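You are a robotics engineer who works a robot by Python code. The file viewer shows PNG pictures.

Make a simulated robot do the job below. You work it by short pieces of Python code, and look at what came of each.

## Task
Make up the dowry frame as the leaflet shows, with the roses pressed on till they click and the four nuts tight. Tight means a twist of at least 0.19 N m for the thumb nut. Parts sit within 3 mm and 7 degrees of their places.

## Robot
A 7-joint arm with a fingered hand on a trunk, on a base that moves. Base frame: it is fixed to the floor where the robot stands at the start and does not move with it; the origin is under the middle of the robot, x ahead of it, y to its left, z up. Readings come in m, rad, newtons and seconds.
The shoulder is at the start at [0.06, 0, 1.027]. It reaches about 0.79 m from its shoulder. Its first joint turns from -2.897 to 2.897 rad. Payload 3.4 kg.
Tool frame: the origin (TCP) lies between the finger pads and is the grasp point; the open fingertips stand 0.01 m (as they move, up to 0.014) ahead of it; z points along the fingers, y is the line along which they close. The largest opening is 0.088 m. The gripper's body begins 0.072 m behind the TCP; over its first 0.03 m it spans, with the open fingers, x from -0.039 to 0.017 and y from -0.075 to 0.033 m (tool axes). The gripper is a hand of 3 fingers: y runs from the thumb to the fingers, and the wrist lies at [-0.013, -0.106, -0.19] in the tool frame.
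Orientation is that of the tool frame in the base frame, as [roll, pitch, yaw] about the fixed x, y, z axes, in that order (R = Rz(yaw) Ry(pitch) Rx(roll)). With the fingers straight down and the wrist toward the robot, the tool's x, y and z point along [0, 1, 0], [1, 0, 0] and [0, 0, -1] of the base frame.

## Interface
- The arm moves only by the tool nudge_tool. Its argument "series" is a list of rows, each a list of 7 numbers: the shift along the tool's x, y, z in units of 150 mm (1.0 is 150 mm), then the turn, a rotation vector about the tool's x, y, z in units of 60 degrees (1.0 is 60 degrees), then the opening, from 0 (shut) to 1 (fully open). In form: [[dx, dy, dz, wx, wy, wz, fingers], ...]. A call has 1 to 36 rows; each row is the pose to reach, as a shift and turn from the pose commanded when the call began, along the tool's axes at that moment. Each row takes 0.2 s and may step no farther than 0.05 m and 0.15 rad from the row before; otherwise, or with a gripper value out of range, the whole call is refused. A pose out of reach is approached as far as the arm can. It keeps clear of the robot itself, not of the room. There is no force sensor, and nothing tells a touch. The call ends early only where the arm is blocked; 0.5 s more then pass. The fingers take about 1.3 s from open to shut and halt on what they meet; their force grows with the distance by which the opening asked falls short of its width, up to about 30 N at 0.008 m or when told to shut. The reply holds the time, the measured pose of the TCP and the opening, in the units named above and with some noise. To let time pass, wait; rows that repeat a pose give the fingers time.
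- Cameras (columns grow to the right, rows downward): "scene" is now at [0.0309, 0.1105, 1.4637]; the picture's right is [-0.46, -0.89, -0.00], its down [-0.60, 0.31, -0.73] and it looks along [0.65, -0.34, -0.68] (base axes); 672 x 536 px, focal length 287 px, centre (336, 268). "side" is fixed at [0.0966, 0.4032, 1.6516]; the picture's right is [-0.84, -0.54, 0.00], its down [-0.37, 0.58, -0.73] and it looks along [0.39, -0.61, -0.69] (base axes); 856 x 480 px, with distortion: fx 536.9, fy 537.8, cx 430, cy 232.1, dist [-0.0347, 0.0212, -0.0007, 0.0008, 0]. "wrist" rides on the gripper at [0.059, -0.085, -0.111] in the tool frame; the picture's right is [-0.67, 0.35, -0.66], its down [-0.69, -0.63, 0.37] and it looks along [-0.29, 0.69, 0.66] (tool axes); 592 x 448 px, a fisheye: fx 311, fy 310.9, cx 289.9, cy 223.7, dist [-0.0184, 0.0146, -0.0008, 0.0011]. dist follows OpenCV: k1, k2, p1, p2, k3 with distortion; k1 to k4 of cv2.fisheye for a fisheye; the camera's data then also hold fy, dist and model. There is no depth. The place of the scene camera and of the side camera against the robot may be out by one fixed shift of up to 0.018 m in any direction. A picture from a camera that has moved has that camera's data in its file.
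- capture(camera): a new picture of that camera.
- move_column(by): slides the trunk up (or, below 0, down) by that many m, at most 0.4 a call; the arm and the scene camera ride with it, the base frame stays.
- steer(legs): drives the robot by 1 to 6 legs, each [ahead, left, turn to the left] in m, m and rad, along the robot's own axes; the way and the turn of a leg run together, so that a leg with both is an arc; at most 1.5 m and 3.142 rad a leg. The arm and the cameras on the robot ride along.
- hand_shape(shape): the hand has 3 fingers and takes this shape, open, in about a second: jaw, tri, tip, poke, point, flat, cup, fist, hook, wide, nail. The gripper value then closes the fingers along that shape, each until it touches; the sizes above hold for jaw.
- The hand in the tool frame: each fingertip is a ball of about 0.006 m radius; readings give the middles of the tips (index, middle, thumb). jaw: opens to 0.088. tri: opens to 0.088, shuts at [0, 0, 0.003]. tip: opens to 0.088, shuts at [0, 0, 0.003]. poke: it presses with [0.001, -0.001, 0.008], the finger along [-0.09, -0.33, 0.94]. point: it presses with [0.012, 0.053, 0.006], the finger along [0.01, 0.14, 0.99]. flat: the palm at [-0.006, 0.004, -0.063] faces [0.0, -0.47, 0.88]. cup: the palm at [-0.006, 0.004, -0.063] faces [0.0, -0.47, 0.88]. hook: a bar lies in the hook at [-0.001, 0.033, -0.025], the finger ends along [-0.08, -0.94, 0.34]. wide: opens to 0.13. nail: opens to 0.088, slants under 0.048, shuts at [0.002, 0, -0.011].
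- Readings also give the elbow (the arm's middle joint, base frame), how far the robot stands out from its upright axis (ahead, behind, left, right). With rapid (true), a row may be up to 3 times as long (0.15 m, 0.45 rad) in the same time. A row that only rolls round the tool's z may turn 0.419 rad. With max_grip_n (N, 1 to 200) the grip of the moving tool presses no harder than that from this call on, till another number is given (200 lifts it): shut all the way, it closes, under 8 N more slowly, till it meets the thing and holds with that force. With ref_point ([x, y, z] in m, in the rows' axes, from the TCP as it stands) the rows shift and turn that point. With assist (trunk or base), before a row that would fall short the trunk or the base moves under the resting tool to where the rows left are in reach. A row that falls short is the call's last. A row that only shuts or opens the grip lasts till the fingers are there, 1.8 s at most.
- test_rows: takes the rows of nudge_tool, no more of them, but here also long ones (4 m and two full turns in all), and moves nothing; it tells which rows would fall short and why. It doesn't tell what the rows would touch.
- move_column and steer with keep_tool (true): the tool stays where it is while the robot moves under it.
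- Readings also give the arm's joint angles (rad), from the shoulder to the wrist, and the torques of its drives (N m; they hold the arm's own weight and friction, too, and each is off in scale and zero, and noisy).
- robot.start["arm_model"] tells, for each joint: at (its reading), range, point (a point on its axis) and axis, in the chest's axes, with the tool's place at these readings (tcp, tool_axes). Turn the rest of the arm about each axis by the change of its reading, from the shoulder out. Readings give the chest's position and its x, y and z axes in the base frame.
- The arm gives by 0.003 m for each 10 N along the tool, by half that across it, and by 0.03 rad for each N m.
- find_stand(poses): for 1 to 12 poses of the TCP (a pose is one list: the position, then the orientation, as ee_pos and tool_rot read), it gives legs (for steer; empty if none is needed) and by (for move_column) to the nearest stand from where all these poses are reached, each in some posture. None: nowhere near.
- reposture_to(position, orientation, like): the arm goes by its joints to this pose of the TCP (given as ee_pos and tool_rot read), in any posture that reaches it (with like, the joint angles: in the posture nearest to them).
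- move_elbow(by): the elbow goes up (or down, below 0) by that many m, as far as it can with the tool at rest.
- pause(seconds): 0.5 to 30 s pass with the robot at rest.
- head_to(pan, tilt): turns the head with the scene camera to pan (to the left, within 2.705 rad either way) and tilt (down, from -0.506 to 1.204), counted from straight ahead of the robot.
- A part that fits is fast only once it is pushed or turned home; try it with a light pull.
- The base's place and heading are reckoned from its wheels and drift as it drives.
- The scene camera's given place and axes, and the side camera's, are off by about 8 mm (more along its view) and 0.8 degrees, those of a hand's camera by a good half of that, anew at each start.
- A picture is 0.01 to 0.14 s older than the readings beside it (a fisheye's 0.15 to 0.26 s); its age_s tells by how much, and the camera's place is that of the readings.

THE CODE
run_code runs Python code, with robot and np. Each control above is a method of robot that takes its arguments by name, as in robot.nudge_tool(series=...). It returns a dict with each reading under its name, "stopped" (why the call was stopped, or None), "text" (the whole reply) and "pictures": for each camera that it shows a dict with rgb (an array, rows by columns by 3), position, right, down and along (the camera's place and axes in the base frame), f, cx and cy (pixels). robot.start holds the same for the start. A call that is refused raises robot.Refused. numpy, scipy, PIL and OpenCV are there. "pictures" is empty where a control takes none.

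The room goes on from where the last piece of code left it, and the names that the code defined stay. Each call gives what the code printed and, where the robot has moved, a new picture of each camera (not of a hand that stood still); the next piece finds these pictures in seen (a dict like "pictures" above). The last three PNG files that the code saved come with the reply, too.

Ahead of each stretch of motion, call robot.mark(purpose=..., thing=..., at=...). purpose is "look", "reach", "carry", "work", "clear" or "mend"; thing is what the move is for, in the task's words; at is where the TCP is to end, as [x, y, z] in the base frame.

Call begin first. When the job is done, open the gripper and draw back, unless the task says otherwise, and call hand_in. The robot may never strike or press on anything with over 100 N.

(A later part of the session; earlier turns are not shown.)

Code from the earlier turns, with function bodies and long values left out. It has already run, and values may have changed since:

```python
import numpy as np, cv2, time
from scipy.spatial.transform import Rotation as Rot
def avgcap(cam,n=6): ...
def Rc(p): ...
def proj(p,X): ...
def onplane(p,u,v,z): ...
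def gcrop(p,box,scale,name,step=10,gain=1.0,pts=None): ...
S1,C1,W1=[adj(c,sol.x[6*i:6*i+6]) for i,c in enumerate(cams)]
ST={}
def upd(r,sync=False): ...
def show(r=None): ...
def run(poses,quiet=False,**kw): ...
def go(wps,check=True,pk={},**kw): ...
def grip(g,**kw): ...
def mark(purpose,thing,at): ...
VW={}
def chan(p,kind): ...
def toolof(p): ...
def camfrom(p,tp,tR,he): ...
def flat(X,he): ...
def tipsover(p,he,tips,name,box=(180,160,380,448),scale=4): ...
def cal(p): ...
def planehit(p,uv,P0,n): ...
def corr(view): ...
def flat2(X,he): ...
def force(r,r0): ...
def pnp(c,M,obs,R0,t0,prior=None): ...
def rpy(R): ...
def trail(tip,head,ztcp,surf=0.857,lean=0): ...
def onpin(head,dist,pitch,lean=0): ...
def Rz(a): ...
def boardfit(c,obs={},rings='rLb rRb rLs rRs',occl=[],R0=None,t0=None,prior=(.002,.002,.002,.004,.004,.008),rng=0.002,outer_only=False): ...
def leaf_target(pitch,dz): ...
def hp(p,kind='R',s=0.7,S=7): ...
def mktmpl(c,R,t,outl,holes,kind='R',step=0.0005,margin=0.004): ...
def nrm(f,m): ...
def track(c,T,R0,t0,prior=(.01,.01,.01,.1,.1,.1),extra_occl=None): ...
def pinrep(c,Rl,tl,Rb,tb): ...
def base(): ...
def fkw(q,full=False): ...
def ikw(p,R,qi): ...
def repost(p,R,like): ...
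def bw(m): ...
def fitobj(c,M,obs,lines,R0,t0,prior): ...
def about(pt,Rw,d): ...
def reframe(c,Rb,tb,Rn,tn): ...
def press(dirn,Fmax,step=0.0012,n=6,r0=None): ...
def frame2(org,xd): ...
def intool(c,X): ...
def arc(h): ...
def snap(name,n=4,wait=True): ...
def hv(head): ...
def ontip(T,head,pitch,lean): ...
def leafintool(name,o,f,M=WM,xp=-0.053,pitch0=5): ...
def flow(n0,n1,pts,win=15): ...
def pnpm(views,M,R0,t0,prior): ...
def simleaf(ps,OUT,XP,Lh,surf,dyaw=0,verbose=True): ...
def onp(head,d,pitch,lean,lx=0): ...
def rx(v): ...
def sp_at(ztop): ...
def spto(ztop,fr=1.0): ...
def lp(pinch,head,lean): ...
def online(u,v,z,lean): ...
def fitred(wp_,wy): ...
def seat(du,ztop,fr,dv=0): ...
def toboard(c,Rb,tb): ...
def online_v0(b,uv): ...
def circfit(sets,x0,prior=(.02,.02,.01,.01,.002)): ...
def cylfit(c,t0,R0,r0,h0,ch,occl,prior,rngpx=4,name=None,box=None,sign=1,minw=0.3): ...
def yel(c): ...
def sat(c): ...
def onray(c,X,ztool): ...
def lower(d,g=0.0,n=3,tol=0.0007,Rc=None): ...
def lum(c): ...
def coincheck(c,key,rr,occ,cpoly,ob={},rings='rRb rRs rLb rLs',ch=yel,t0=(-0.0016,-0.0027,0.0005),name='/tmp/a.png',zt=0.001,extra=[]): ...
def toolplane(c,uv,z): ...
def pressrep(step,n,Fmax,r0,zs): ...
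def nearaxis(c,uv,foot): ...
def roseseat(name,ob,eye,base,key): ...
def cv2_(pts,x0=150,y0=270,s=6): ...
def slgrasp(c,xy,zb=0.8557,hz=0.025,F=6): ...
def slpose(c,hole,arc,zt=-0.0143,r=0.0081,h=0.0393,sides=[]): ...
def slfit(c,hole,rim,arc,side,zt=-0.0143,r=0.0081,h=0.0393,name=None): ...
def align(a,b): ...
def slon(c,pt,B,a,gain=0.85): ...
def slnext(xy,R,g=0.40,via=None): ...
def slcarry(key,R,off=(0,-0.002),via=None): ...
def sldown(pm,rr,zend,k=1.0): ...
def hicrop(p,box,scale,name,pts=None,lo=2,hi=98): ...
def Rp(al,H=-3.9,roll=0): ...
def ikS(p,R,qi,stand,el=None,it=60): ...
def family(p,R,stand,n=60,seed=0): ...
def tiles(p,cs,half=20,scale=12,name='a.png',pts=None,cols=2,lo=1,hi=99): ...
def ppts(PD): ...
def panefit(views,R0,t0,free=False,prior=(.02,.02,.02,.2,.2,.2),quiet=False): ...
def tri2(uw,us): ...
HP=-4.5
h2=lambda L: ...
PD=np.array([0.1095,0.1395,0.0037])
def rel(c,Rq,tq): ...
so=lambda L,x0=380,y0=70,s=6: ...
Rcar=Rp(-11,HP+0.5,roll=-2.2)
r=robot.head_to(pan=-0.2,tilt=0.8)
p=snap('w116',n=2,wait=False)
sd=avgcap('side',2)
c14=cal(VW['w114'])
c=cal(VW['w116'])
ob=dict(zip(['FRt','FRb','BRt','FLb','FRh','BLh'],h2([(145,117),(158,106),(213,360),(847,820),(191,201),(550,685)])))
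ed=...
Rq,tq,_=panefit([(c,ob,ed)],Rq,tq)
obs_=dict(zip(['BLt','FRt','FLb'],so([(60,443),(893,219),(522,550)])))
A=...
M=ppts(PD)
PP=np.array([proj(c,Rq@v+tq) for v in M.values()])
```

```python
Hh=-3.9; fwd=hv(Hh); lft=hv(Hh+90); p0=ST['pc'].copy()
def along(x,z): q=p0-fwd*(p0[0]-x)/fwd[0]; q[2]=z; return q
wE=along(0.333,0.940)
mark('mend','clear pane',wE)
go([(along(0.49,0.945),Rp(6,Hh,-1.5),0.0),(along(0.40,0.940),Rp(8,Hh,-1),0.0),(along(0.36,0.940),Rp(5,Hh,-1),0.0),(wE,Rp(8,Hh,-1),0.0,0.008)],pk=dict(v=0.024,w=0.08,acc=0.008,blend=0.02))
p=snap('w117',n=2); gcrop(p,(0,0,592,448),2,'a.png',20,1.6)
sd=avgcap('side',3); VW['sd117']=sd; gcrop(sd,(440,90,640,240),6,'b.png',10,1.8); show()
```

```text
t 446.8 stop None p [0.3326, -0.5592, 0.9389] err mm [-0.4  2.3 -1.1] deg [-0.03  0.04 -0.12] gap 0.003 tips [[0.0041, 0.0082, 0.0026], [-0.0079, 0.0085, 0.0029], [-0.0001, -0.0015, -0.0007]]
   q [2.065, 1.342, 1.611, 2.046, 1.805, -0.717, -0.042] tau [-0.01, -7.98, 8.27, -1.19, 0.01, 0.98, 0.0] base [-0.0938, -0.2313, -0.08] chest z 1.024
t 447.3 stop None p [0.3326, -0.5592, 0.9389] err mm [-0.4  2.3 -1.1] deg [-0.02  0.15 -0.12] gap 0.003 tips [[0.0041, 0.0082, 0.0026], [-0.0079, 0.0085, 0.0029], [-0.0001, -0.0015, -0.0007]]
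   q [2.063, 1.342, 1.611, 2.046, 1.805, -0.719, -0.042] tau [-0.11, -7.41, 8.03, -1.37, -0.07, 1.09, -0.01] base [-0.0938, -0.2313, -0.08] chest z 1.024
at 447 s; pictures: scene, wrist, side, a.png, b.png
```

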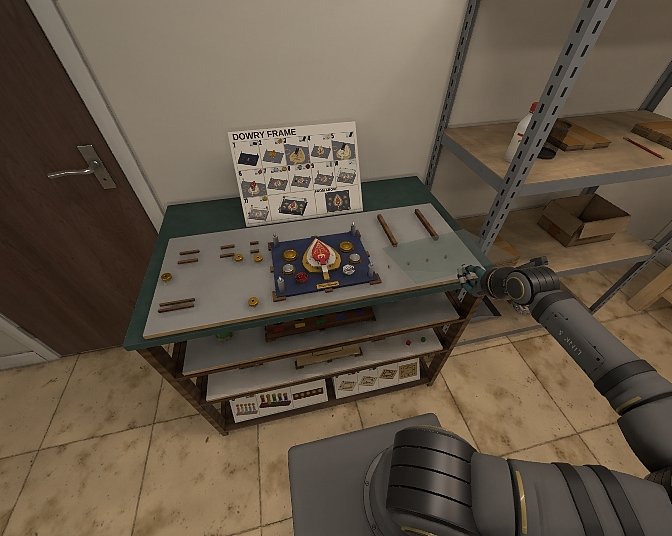

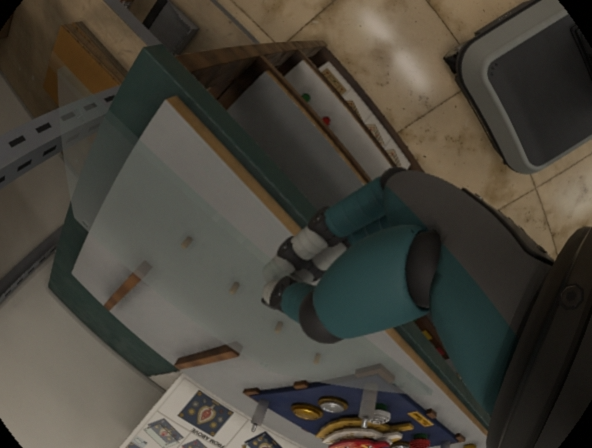

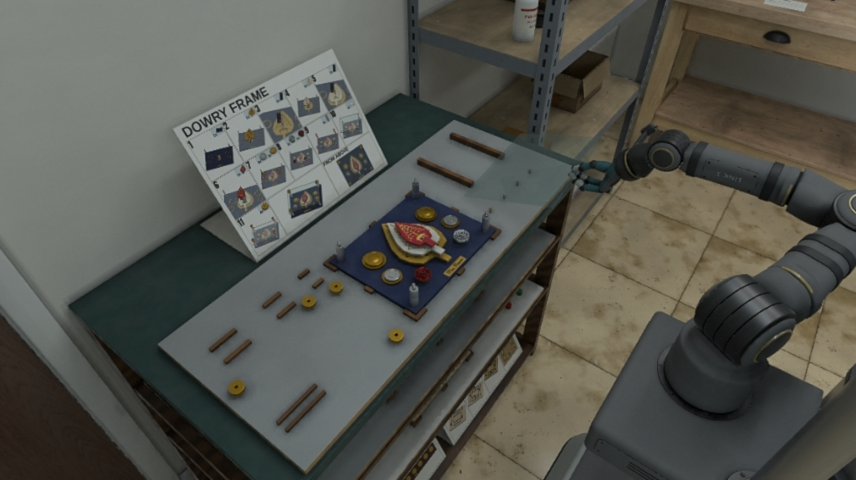

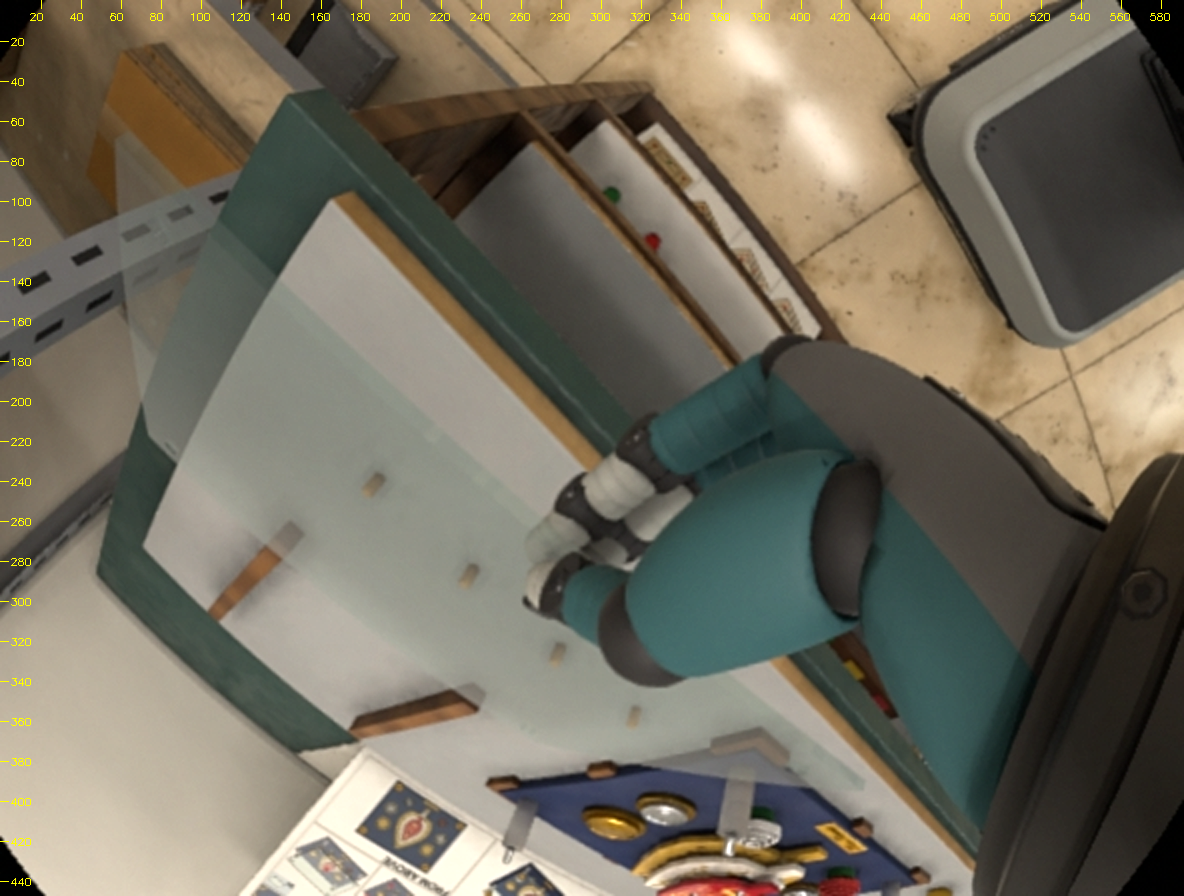

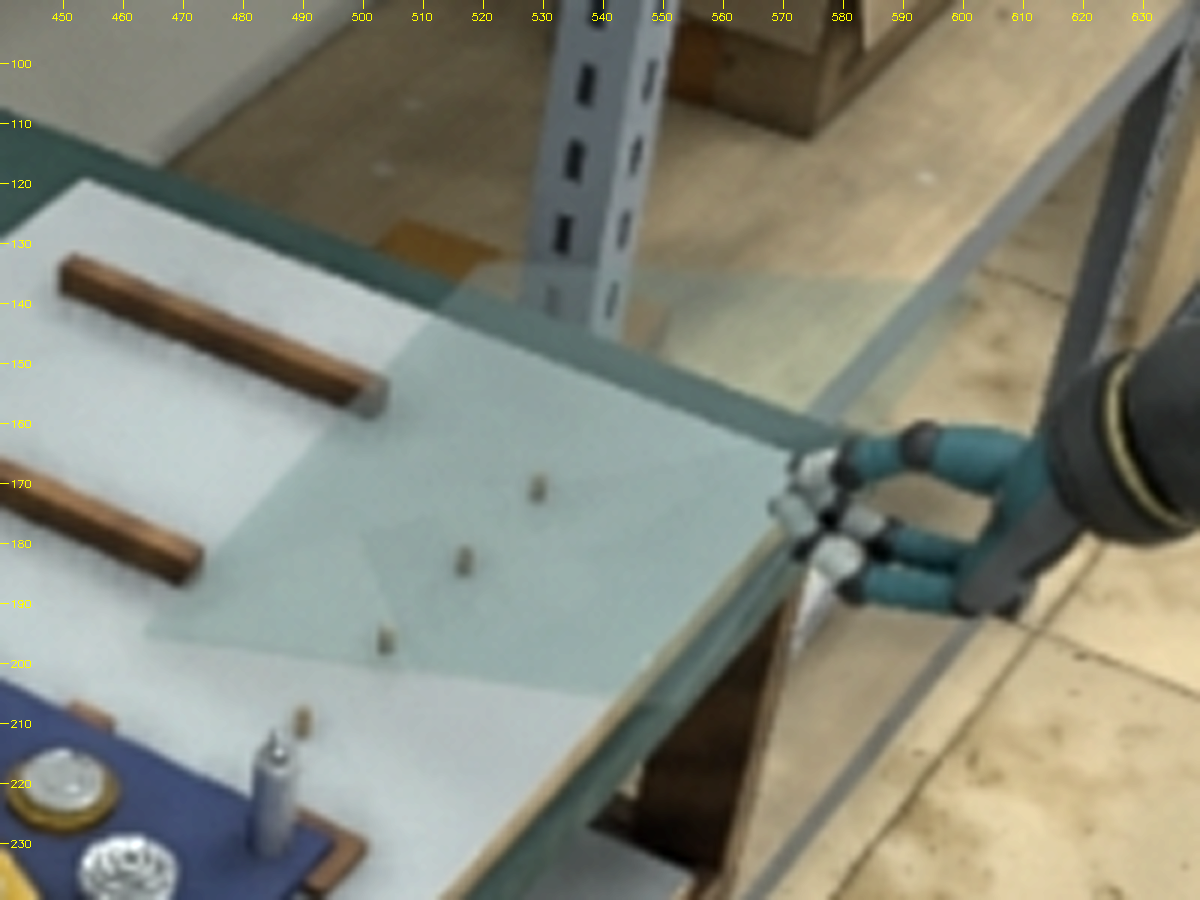

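```python
c=cal(VW['w117'])
ob=dict(zip(['FRt','BRt','FLb'],h2([(113,141),(148,434),(864,787)])))
ed=[(('FRb','FLb'),h2([(220,222),(300,291),(400,384),(520,495),(780,702)])),(('BRt','BLt'),h2([(220,520),(280,575),(465,697)])),(('FRt','BRt'),h2([(119,240),(130,340)]))]
so2=lambda L:so(L,440,90,6)
obs_=dict(zip(['BLb','BRt'],so2([(145,636),(478,261)])))
eds=[(('BLb','FLb'),so2([(400,668),(600,695)])),(('BRt','FRt'),so2([(700,271),(900,280)])),(('BRt','BLt'),so2([(400,350),(250,513)]))]
Rq,tq,_=panefit([(c,ob,ed),(S1,obs_,eds)],Rot.from_euler('xyz',[0,20,-4],True).as_matrix(),np.array([0.43,-0.57,0.90])); rel(c,Rq,tq)
M=ppts(PD); PP=np.array([proj(c,Rq@v+tq) for v in M.values()])
tiles(c,[(65,80),(82,220),(265,372),(420,385),(262,262),(290,280)],half=26,scale=8,name='a.png',cols=3,pts=PP)
```

```text
pane centre [ 0.426  -0.5668  0.9036] rpy [-3.02 17.62 -1.92] dims [109.5 139.5   3.7] res px [ 1.4 -0.5 -0.3  2.2  1.3 -6.5  0.1 -2.3 -1.8  0.3 -2.1  4.8  6.2  0.1
  0.2  0.   0.5 -0.5  0.4 -0.9  0.2  0.2  0.8  0.7 -0.7 -0.4]
tips in pane frame (from edge, left, above bottom) mm [[13.5, 0.8, -2.9], [14.3, 12.8, -2.5], [8.8, 4.8, 6.4]]
{'FLb': [0.3241, -0.424, 0.9297], 'FRb': [0.3192, -0.7026, 0.9437], 'BLb': [0.5327, -0.431, 0.8634], 'BRb': [0.5278, -0.7097, 0.8775]}
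at 447 s; pictures: a.png
```

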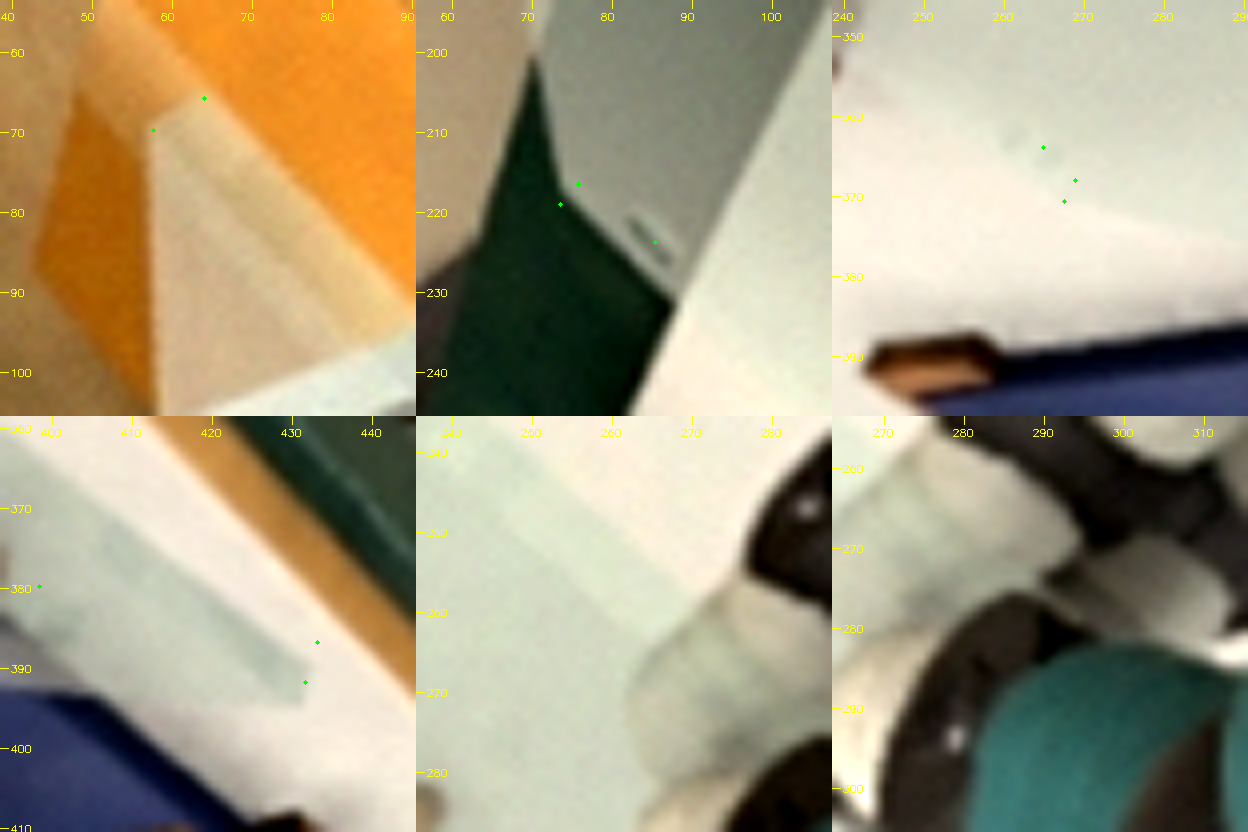

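```python
p0=ST['pc'].copy()
mark('mend','clear pane',p0-fwd*0.008+[0,0,-0.008])
run([(p0-fwd*0.004+[0,0,-0.001],Rp(9,Hh,-0.5),0.0),(p0-fwd*0.009+[0,0,-0.003],Rp(12,Hh,0),0.0),(p0-fwd*0.0095+[0,0,-0.006],Rp(15,Hh,0),0.0),(p0-fwd*0.008+[0,0,-0.008],Rp(17,Hh,0),0.0)],max_grip_n=10)
p=snap('w118',n=2); gcrop(p,(0,0,592,448),2,'a.png',20,1.6)
sd=avgcap('side',3); VW['sd118']=sd; gcrop(sd,(440,90,640,240),6,'b.png',10,1.8); show()
```

```text
t 449.2 stop None p [0.3255, -0.5589, 0.9308] err mm [ 0.5  2.  -1.2] deg [-0.13 -0.25 -0.12] gap 0.0052 tips [[0.0048, 0.0089, 0.0032], [-0.0096, 0.0098, 0.0036], [0.0012, -0.0019, 0.0]]
   q [2.011, 1.278, 1.62, 1.988, 1.88, -0.866, -0.044] tau [-0.49, -7.43, 7.29, -1.36, -0.12, 0.89, -0.01] base [-0.0938, -0.2313, -0.08] chest z 1.024
t 449.7 stop None p [0.3256, -0.5589, 0.9307] err mm [ 0.6  2.  -1.3] deg [-0.13 -0.25 -0.12] gap 0.0052 tips [[0.0048, 0.0089, 0.0032], [-0.0096, 0.0098, 0.0036], [0.0012, -0.0019, 0.0]]
   q [2.011, 1.278, 1.62, 1.988, 1.88, -0.864, -0.042] tau [-0.29, -7.89, 7.56, -1.64, -0.06, 0.79, -0.03] base [-0.0938, -0.2313, -0.08] chest z 1.024
at 450 s; pictures: scene, wrist, side, a.png, b.png
```

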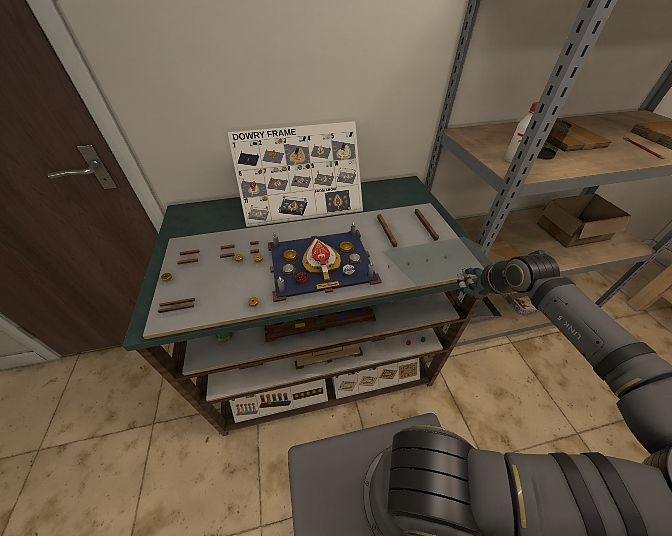

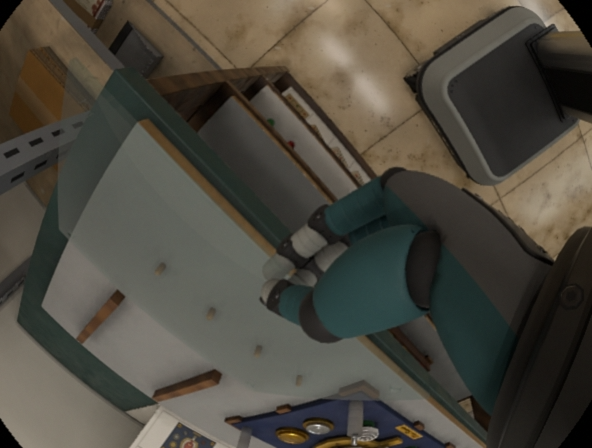

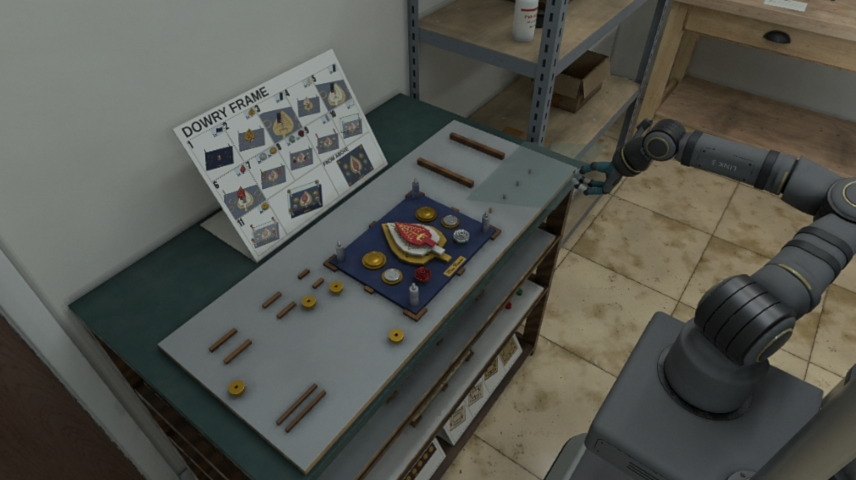

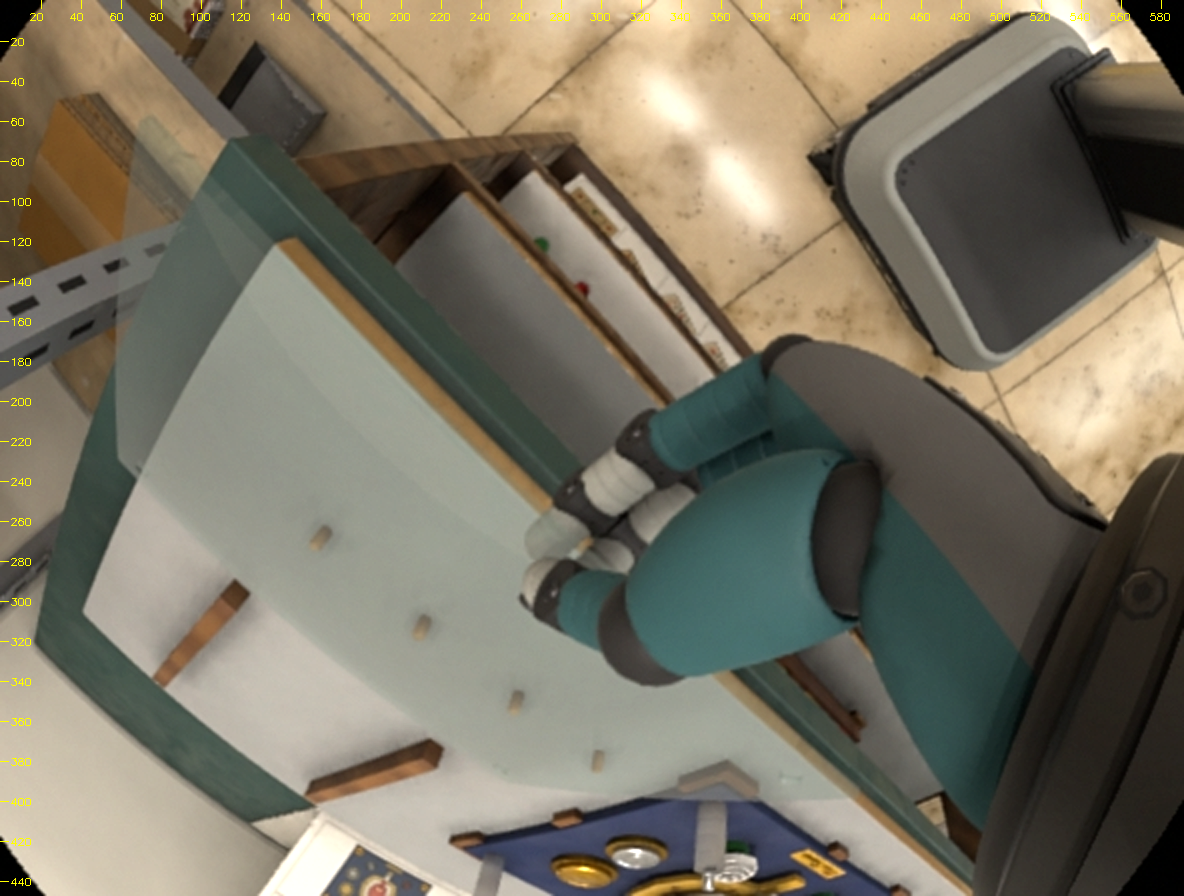

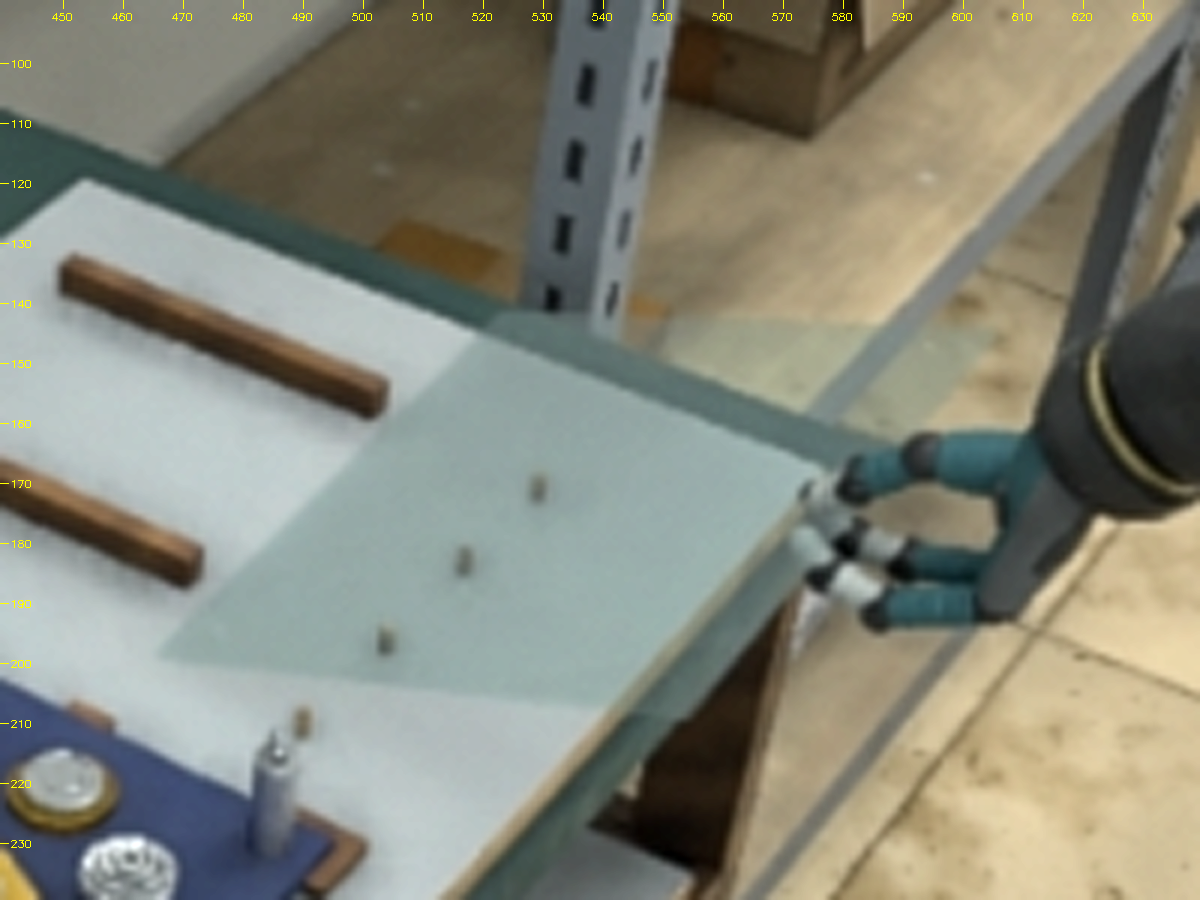

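```python
c=cal(VW['w118'])
ob=dict(zip(['FRb','BRt','FLh','BLh'],h2([(151,115),(118,457),(790,777),(504,771)])))
ed=[(('FRb','FLb'),h2([(260,230),(400,380),(500,480)])),(('BRt','BLt'),h2([(200,545),(300,630),(400,705)])),(('FRt','BRt'),h2([(125,200),(116,380)])),(('BLt','FLt'),h2([(560,789),(830,800)]))]
obs_=dict(zip(['BLb','BRt','FRt'],so2([(158,657),(499,311),(1003,328)])))
eds=[(('BLb','FLb'),so2([(400,685),(600,708)])),(('BRt','FRt'),so2([(700,317),(900,324)])),(('BRt','BLt'),so2([(400,407),(250,558)]))]
Rq,tq,_=panefit([(c,ob,ed),(S1,obs_,eds)],Rq,tq); rel(c,Rq,tq)
for nm,b in (('right',(0.5288,-0.617,0.86)),('left',(0.5375,-0.476,0.86))): print(nm,np.round(((np.array(b)-(Rq@np.array([PD[0],0,PD[2]])+tq))@hv(np.degrees(np.arctan2(Rq[1,0],Rq[0,0]))))*1e3,1))
```

```text
pane centre [ 0.4167 -0.5663  0.8938] rpy [-0.04 19.81 -2.66] dims [109.5 139.5   3.7] res px [-0.1  0.6  0.4  0.4 -0.2  0.7  0.1 -2.6 -0.6  2.5  3.8  1.4 -0.2 -1.2
  0.4 -0.1  0.6  0.   0.9 -0.8  1.2 -1.  -0.8 -1.7  1.2  1.3  1.1  1.3
  0.3 -0.2]
tips in pane frame (from edge, left, above bottom) mm [[14.2, -1.3, -5.1], [15.0, 13.1, -5.9], [10.5, 2.3, 5.5]]
{'FLb': [0.3202, -0.4222, 0.9309], 'FRb': [0.3074, -0.7009, 0.931], 'BLb': [0.526, -0.4317, 0.8566], 'BRb': [0.5132, -0.7104, 0.8568]}
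right 10.1
left 12.2
at 450 s; pictures: none, as the robot has not moved
```

```python
p0=ST['pc'].copy(); Rc0=ST['Rc']; rr=ST['r']; u=fwd*np.cos(np.radians(19.8))+[0,0,-np.sin(np.radians(19.8))]
pA=p0+fwd*0.011; mark('mend','clear pane',pA+u*0.027)
run([(p0+fwd*0.004,Rc0,0.0),(p0+fwd*0.009,Rc0,0.0),(pA,Rc0,0.0),(pA+u*0.001,Rc0,0.13),(pA+u*0.003,Rc0,0.13),(pA+u*0.009,Rc0,0.13),(pA+u*0.017,Rc0,0.13),(pA+u*0.024,Rc0,0.13),(pA+u*0.027,Rc0,0.13)]); print(np.round(force(ST['r'],rr),1))
grip(0.0,max_grip_n=16)
p=snap('w119',n=2); gcrop(p,(0,0,592,448),2,'a.png',20,1.6)
sd=avgcap('side',3); VW['sd119']=sd; gcrop(sd,(440,90,640,240),6,'b.png',10,1.8); show()
```

```text
t 452.3 stop None p [0.3614, -0.5624, 0.9222] err mm [ 0.1  1.  -0.7] deg [-0.14 -0.36 -0.01] gap 0.0117 tips [[0.0051, 0.0116, 0.0037], [-0.0095, 0.0131, 0.0041], [-0.0004, -0.0044, 0.0]]
   q [1.864, 1.278, 1.56, 1.878, 1.854, -0.843, -0.012] tau [-0.95, -8.72, 7.64, -1.78, -0.16, 1.01, -0.01] base [-0.0938, -0.2313, -0.08] chest z 1.024
[-1.8  0.7  0.4]
t 454.2 stop None p [0.3615, -0.5632, 0.9225] err mm [ 0.2  0.2 -0.4] deg [-0.19 -0.25 -0.06] gap 0.0058 tips [[0.0038, 0.0097, 0.0017], [-0.0095, 0.0098, 0.0031], [0.0003, -0.0006, 0.001]]
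   q [1.862, 1.278, 1.56, 1.876, 1.852, -0.841, -0.01] tau [-0.17, -8.63, 7.95, -1.54, -0.02, 0.8, -0.02] base [-0.0938, -0.2314, -0.08] chest z 1.024
t 454.7 stop None p [0.3615, -0.5632, 0.9225] err mm [ 0.2  0.2 -0.4] deg [-0.19 -0.25 -0.06] gap 0.0058 tips [[0.0038, 0.0097, 0.0017], [-0.0095, 0.0098, 0.0031], [0.0003, -0.0006, 0.001]]
   q [1.862, 1.278, 1.56, 1.876, 1.852, -0.841, -0.01] tau [-0.16, -8.53, 7.87, -1.58, -0.03, 0.8, -0.02] base [-0.0938, -0.2313, -0.08] chest z 1.024
at 455 s; pictures: scene, wrist, side, a.png, b.png
```

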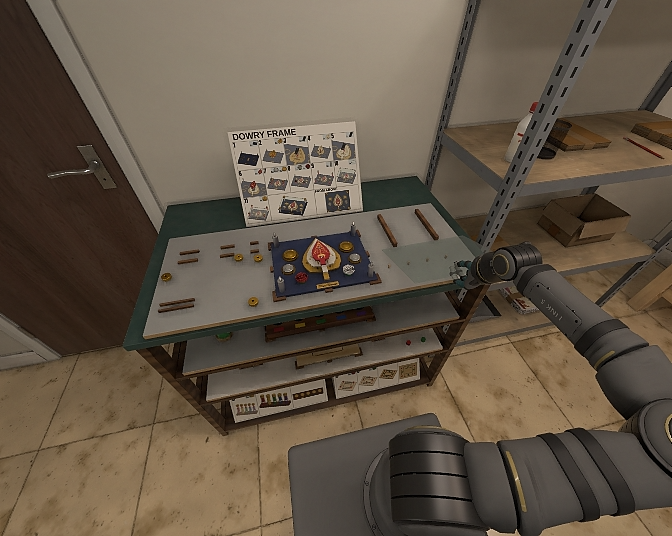

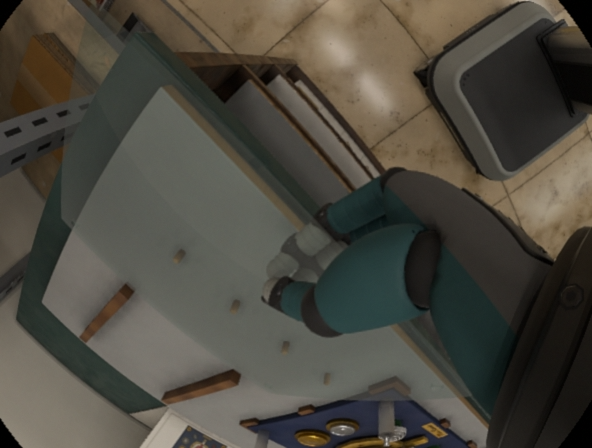

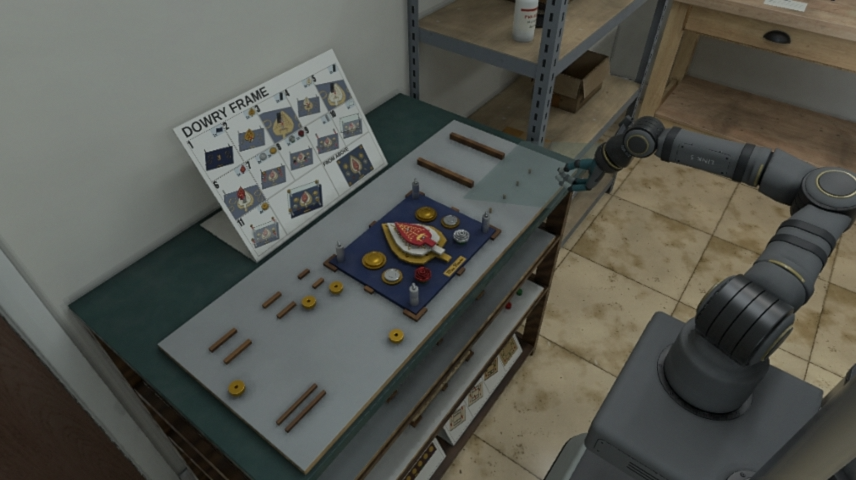

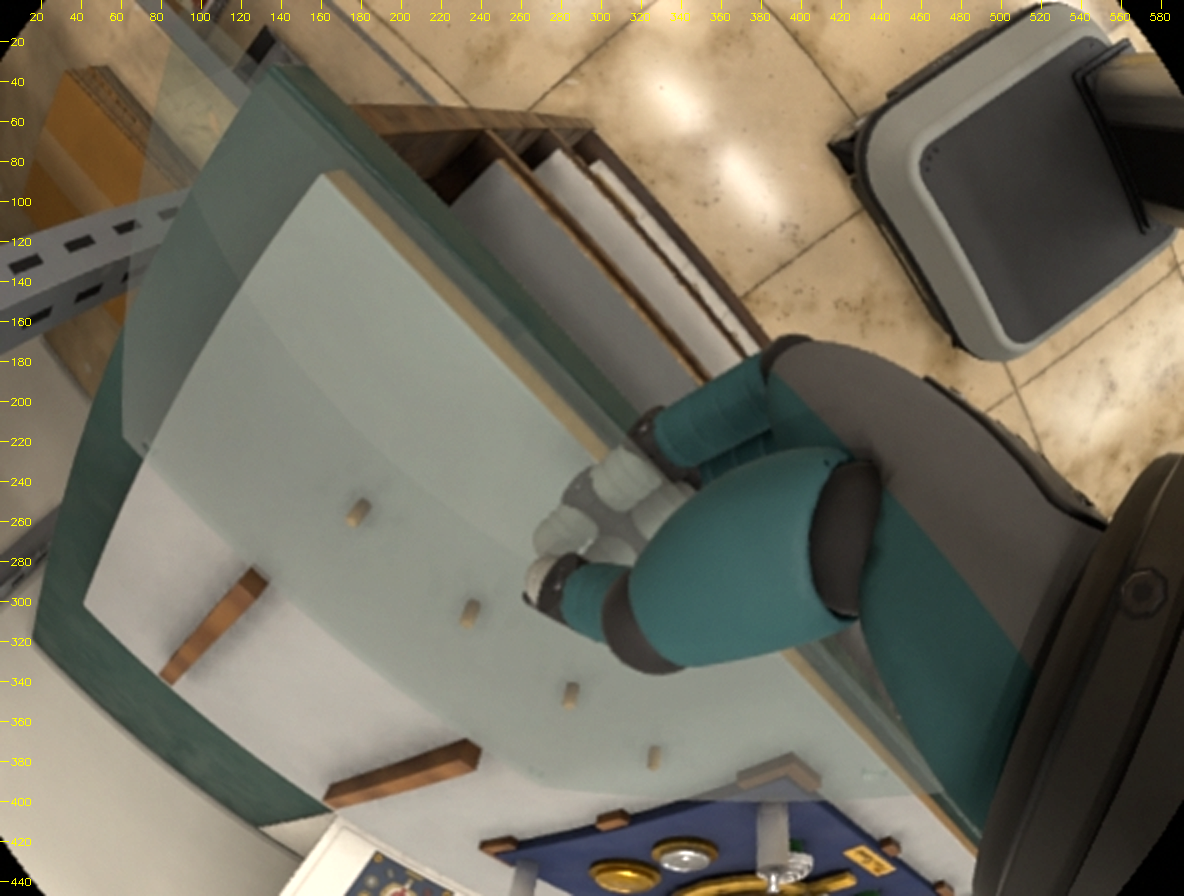

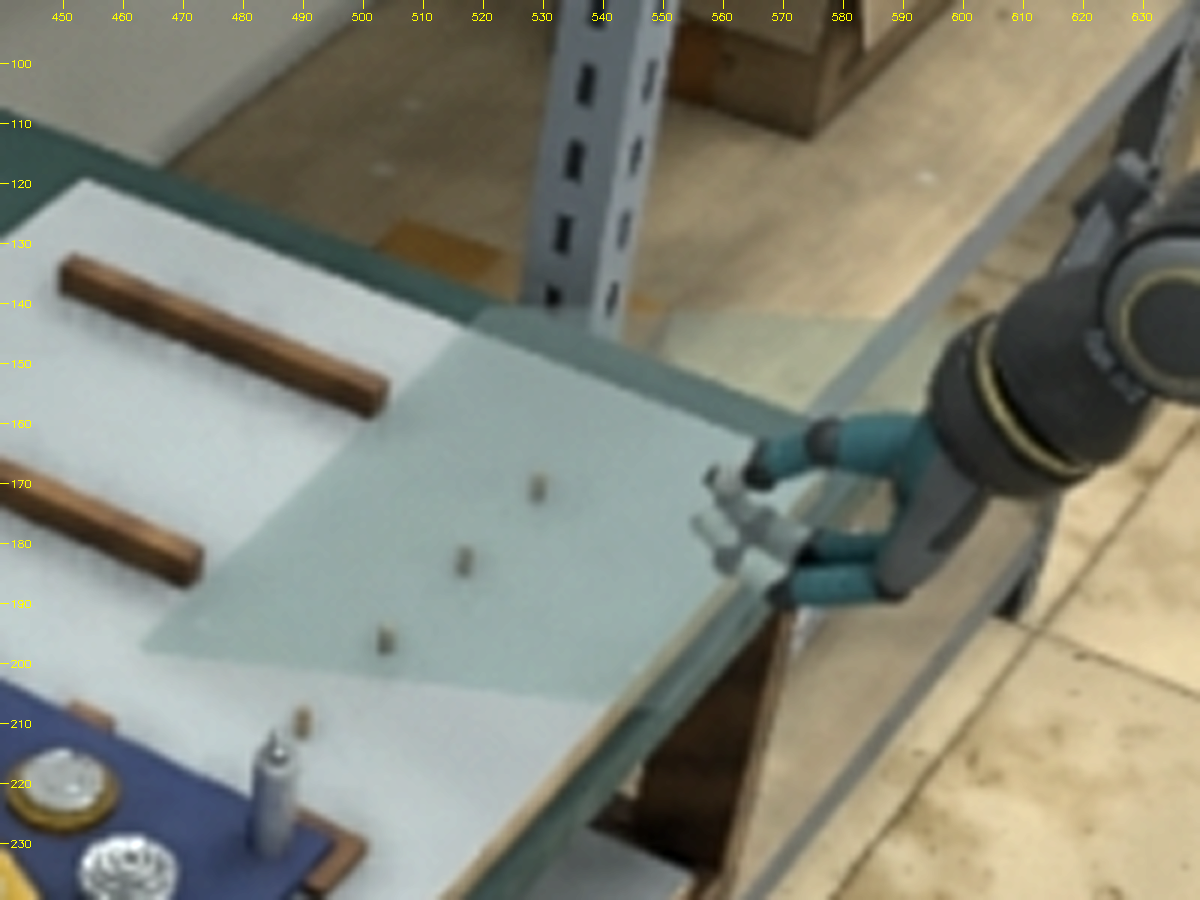

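```python
c=cal(VW['w119'])
ob=dict(zip(['BRt','FLh','BLh','FRh'],h2([(123,437),(874,775),(535,773),(200,125)])))
ed=[(('BRt','BLt'),h2([(200,522),(300,610),(400,687)])),(('FRt','BRt'),h2([(160,100),(126,300)])),(('BLt','FLt'),h2([(600,792),(900,797)]))]
obs_=dict(zip(['BLb','BRt'],so2([(140,652),(483,307)])))
eds=[(('BLb','FLb'),so2([(400,680),(600,702)])),(('BRt','FRt'),so2([(700,312),(850,317)])),(('BRt','BLt'),so2([(410,380),(250,537)]))]
Rq,tq,_=panefit([(c,ob,ed),(S1,obs_,eds)],Rq,tq); rel(c,Rq,tq)
p0=ST['pc'].copy(); w=p0-fwd*0.012; w[2]=0.962
mark('carry','clear pane',w)
go([(p0-fwd*0.012+[0,0,0.008],Rp(8,Hh,-0.7),0.0),(w,Rp(-14,Hh,-1),0.0)],pk=dict(v=0.02,w=0.085,acc=0.007,blend=0.02))
p=snap('w120',n=2); gcrop(p,(0,0,592,448),2,'a.png',20,1.6)
sd=avgcap('side',3); VW['sd120']=sd; gcrop(sd,(440,90,640,240),6,'b.png',10,1.8); show()
```

```text
pane centre [ 0.423  -0.5659  0.8941] rpy [ 0.15 19.68 -2.71] dims [109.5 139.5   3.7] res px [-0.  -0.1 -0.1 -0.4  2.2 -0.9  6.3  0.8  1.5  0.1 -1.2 -1.7  0.3 -0.7
  0.1  1.3 -1.2  1.7 -1.   1.2  1.2  0.8  0.9  0.2 -0.2]
tips in pane frame (from edge, left, above bottom) mm [[43.7, -2.9, -4.6], [45.4, 10.4, -4.6], [42.6, 0.6, 5.6]]
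{'FLb': [0.3267, -0.4216, 0.9313], 'FRb': [0.3133, -0.7003, 0.9307], 'BLb': [0.5327, -0.4314, 0.8576], 'BRb': [0.5192, -0.7101, 0.8569]}
t 457.1 stop None p [0.3501, -0.5618, 0.9622] err mm [0.7 0.8 0.2] deg [ 0.02 -0.03 -0.18] gap 0.0052 tips [[0.0051, 0.0099, 0.0032], [-0.0096, 0.0097, 0.0027], [0.0002, -0.0025, 0.0006]]
   q [2.131, 1.548, 1.543, 2.107, 1.637, -0.365, -0.086] tau [0.33, -6.96, 8.5, 0.3, -0.13, 1.65, -0.04] base [-0.0938, -0.2313, -0.08] chest z 1.0244
t 457.6 stop None p [0.3501, -0.5613, 0.9615] err mm [ 0.7  1.3 -0.5] deg [ 0.02 -0.03 -0.18] gap 0.0052 tips [[0.0051, 0.0099, 0.0032], [-0.0096, 0.0097, 0.0027], [0.0002, -0.0025, 0.0006]]
   q [2.129, 1.552, 1.541, 2.105, 1.639, -0.365, -0.091] tau [-0.28, -7.0, 8.75, -0.08, -0.05, 1.57, -0.1] base [-0.0938, -0.2313, -0.08] chest z 1.0244
at 458 s; pictures: scene, wrist, side, a.png, b.png
```

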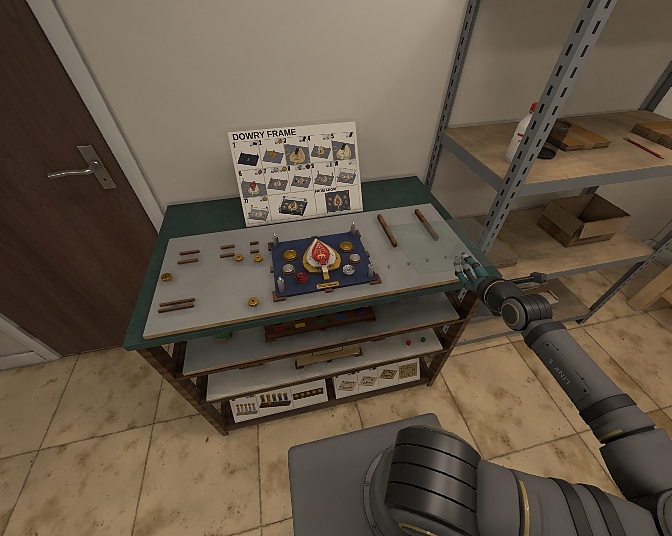

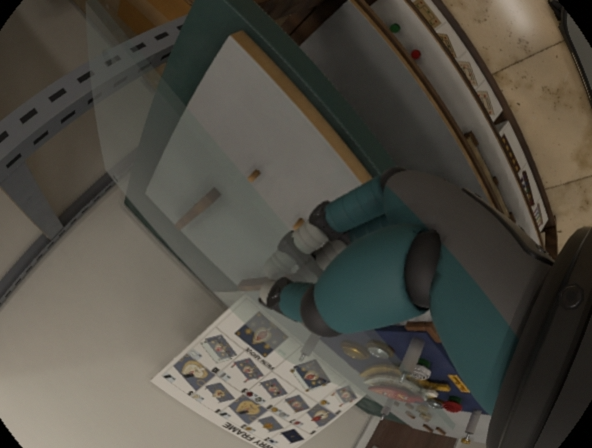

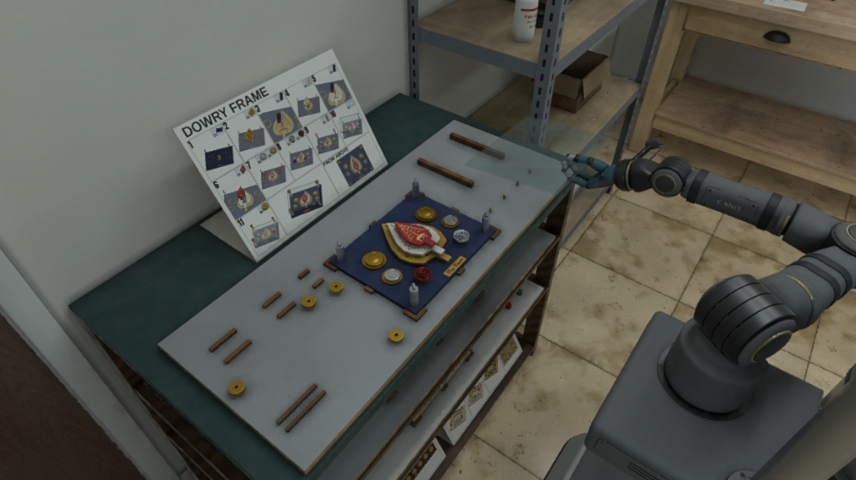

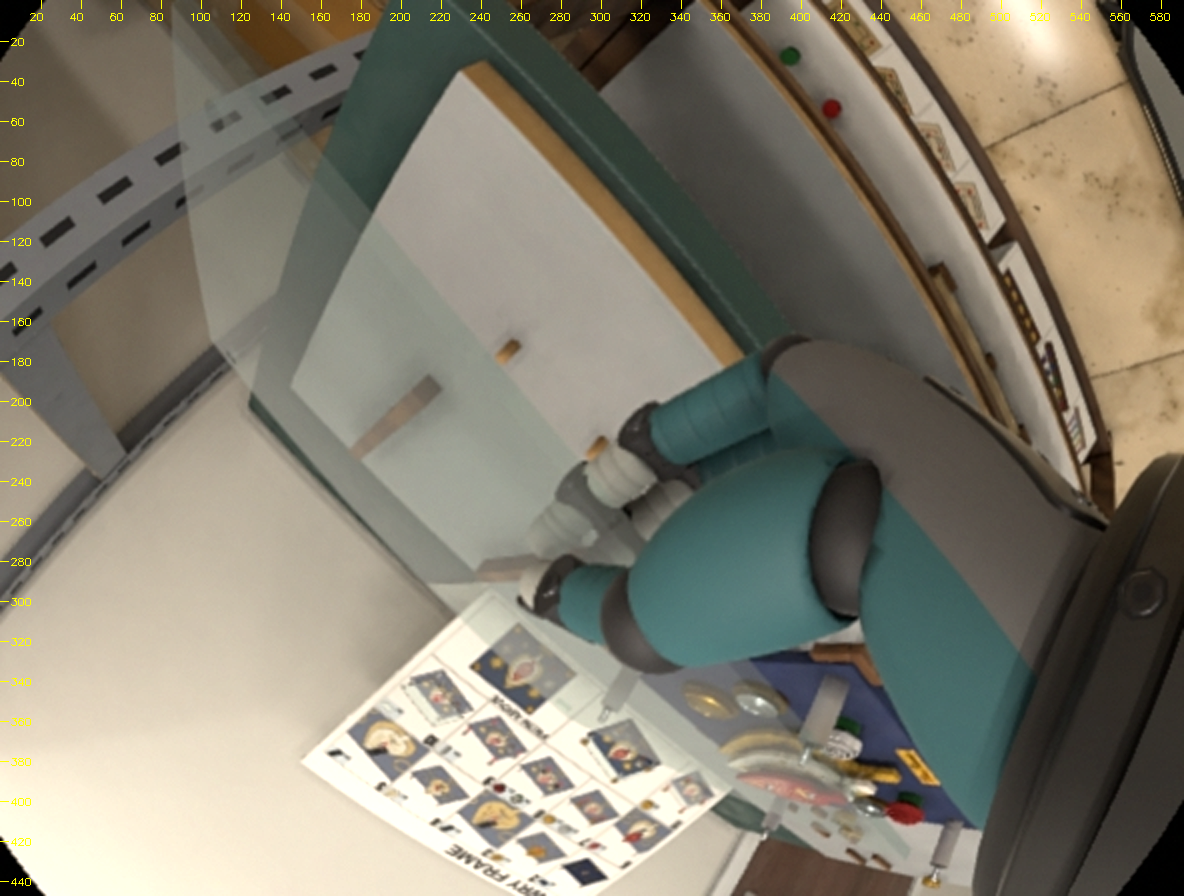

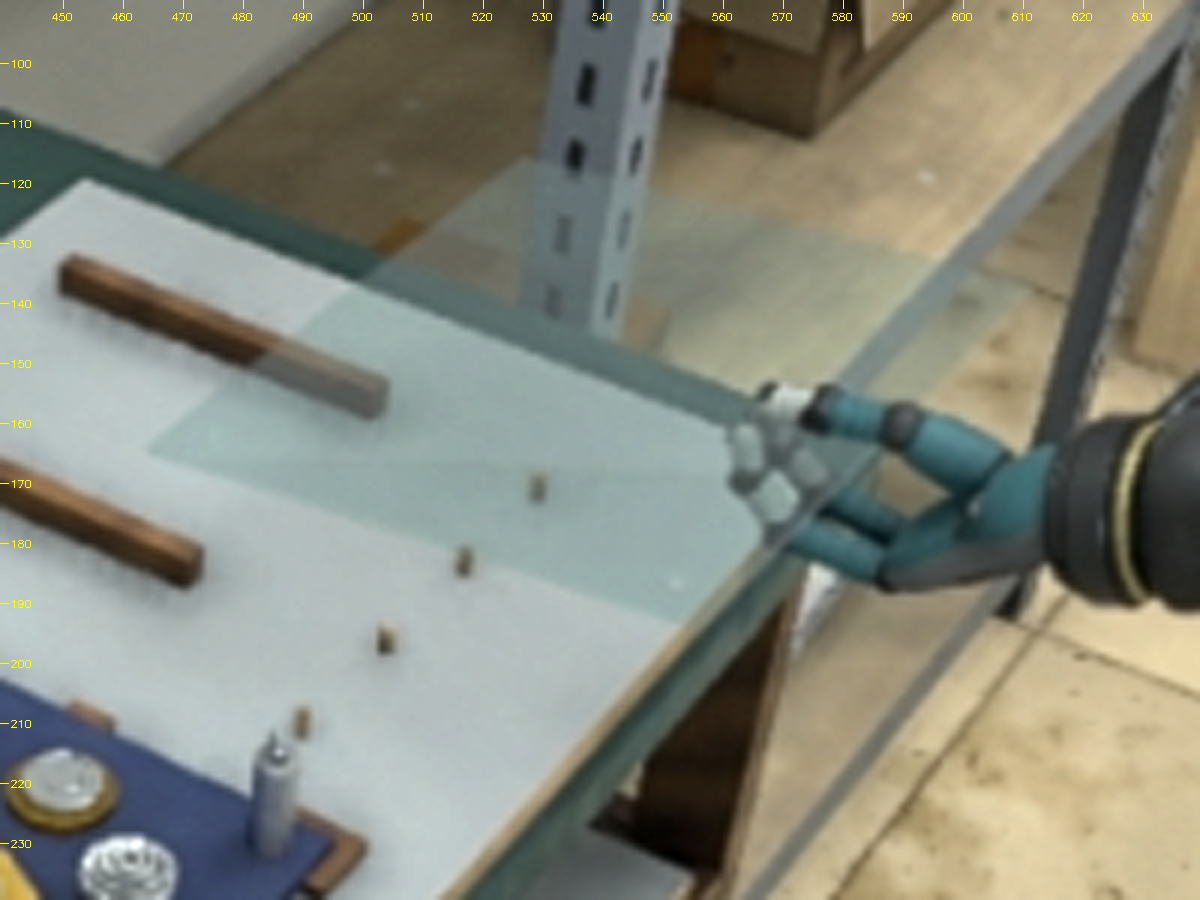

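```python
c=cal(VW['w120'])
ob=dict(zip(['BRt','FLb'],h2([(213,337),(910,855)])))
ed=[(('BRt','BLt'),h2([(300,450),(400,565),(470,632)])),(('FRt','BRt'),h2([(176,60),(192,240)])),(('FRb','FLb'),h2([(300,131),(400,255),(500,375),(560,448)]))]
obs_=dict(zip(['BLb','BRt','FRt'],so2([(148,451),(527,157),(1033,286)])))
eds=[(('BLb','FLb'),so2([(400,530),(600,597)])),(('BRt','FRt'),so2([(700,202),(900,252)])),(('BRt','BLt'),so2([(410,245),(250,367)]))]
Rq,tq,_=panefit([(c,ob,ed),(S1,obs_,eds)],Rot.from_euler('xyz',[0,4,-3],True).as_matrix(),np.array([0.415,-0.565,0.955])); rel(c,Rq,tq)
M=ppts(PD); PP=np.array([proj(c,Rq@v+tq) for v in M.values()]); gcrop(c,(0,0,592,448),2,'a.png',20,1.6,pts=PP)
# pane in the tool
Rpt=c['tR'].T@Rq; tpt=c['tR'].T@(tq-c['tp']); print(np.round(tpt*1e3,1))
```

```text
pane centre [ 0.418  -0.5643  0.9501] rpy [ 3.16  6.55 -4.59] dims [109.5 139.5   3.7] res px [-0.7  2.4 -0.3  0.5  0.   1.9  0.8  0.   0.7 -0.7  0.2  0.1  0.6  0.1
 -0.4  0.2 -0.4  0.1 -0.7  0.   0.4  0.6  0.6 -0.2 -0.5]
tips in pane frame (from edge, left, above bottom) mm [[46.9, -7.0, -4.7], [46.2, 7.7, -5.8], [40.0, -1.4, 5.6]]
{'FLb': [0.3216, -0.4169, 0.9703], 'FRb': [0.2976, -0.6944, 0.955], 'BLb': [0.5385, -0.4342, 0.9453], 'BRb': [0.5145, -0.7118, 0.93]}
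[-1.  27.2 63.7]
at 458 s; pictures: a.png
```

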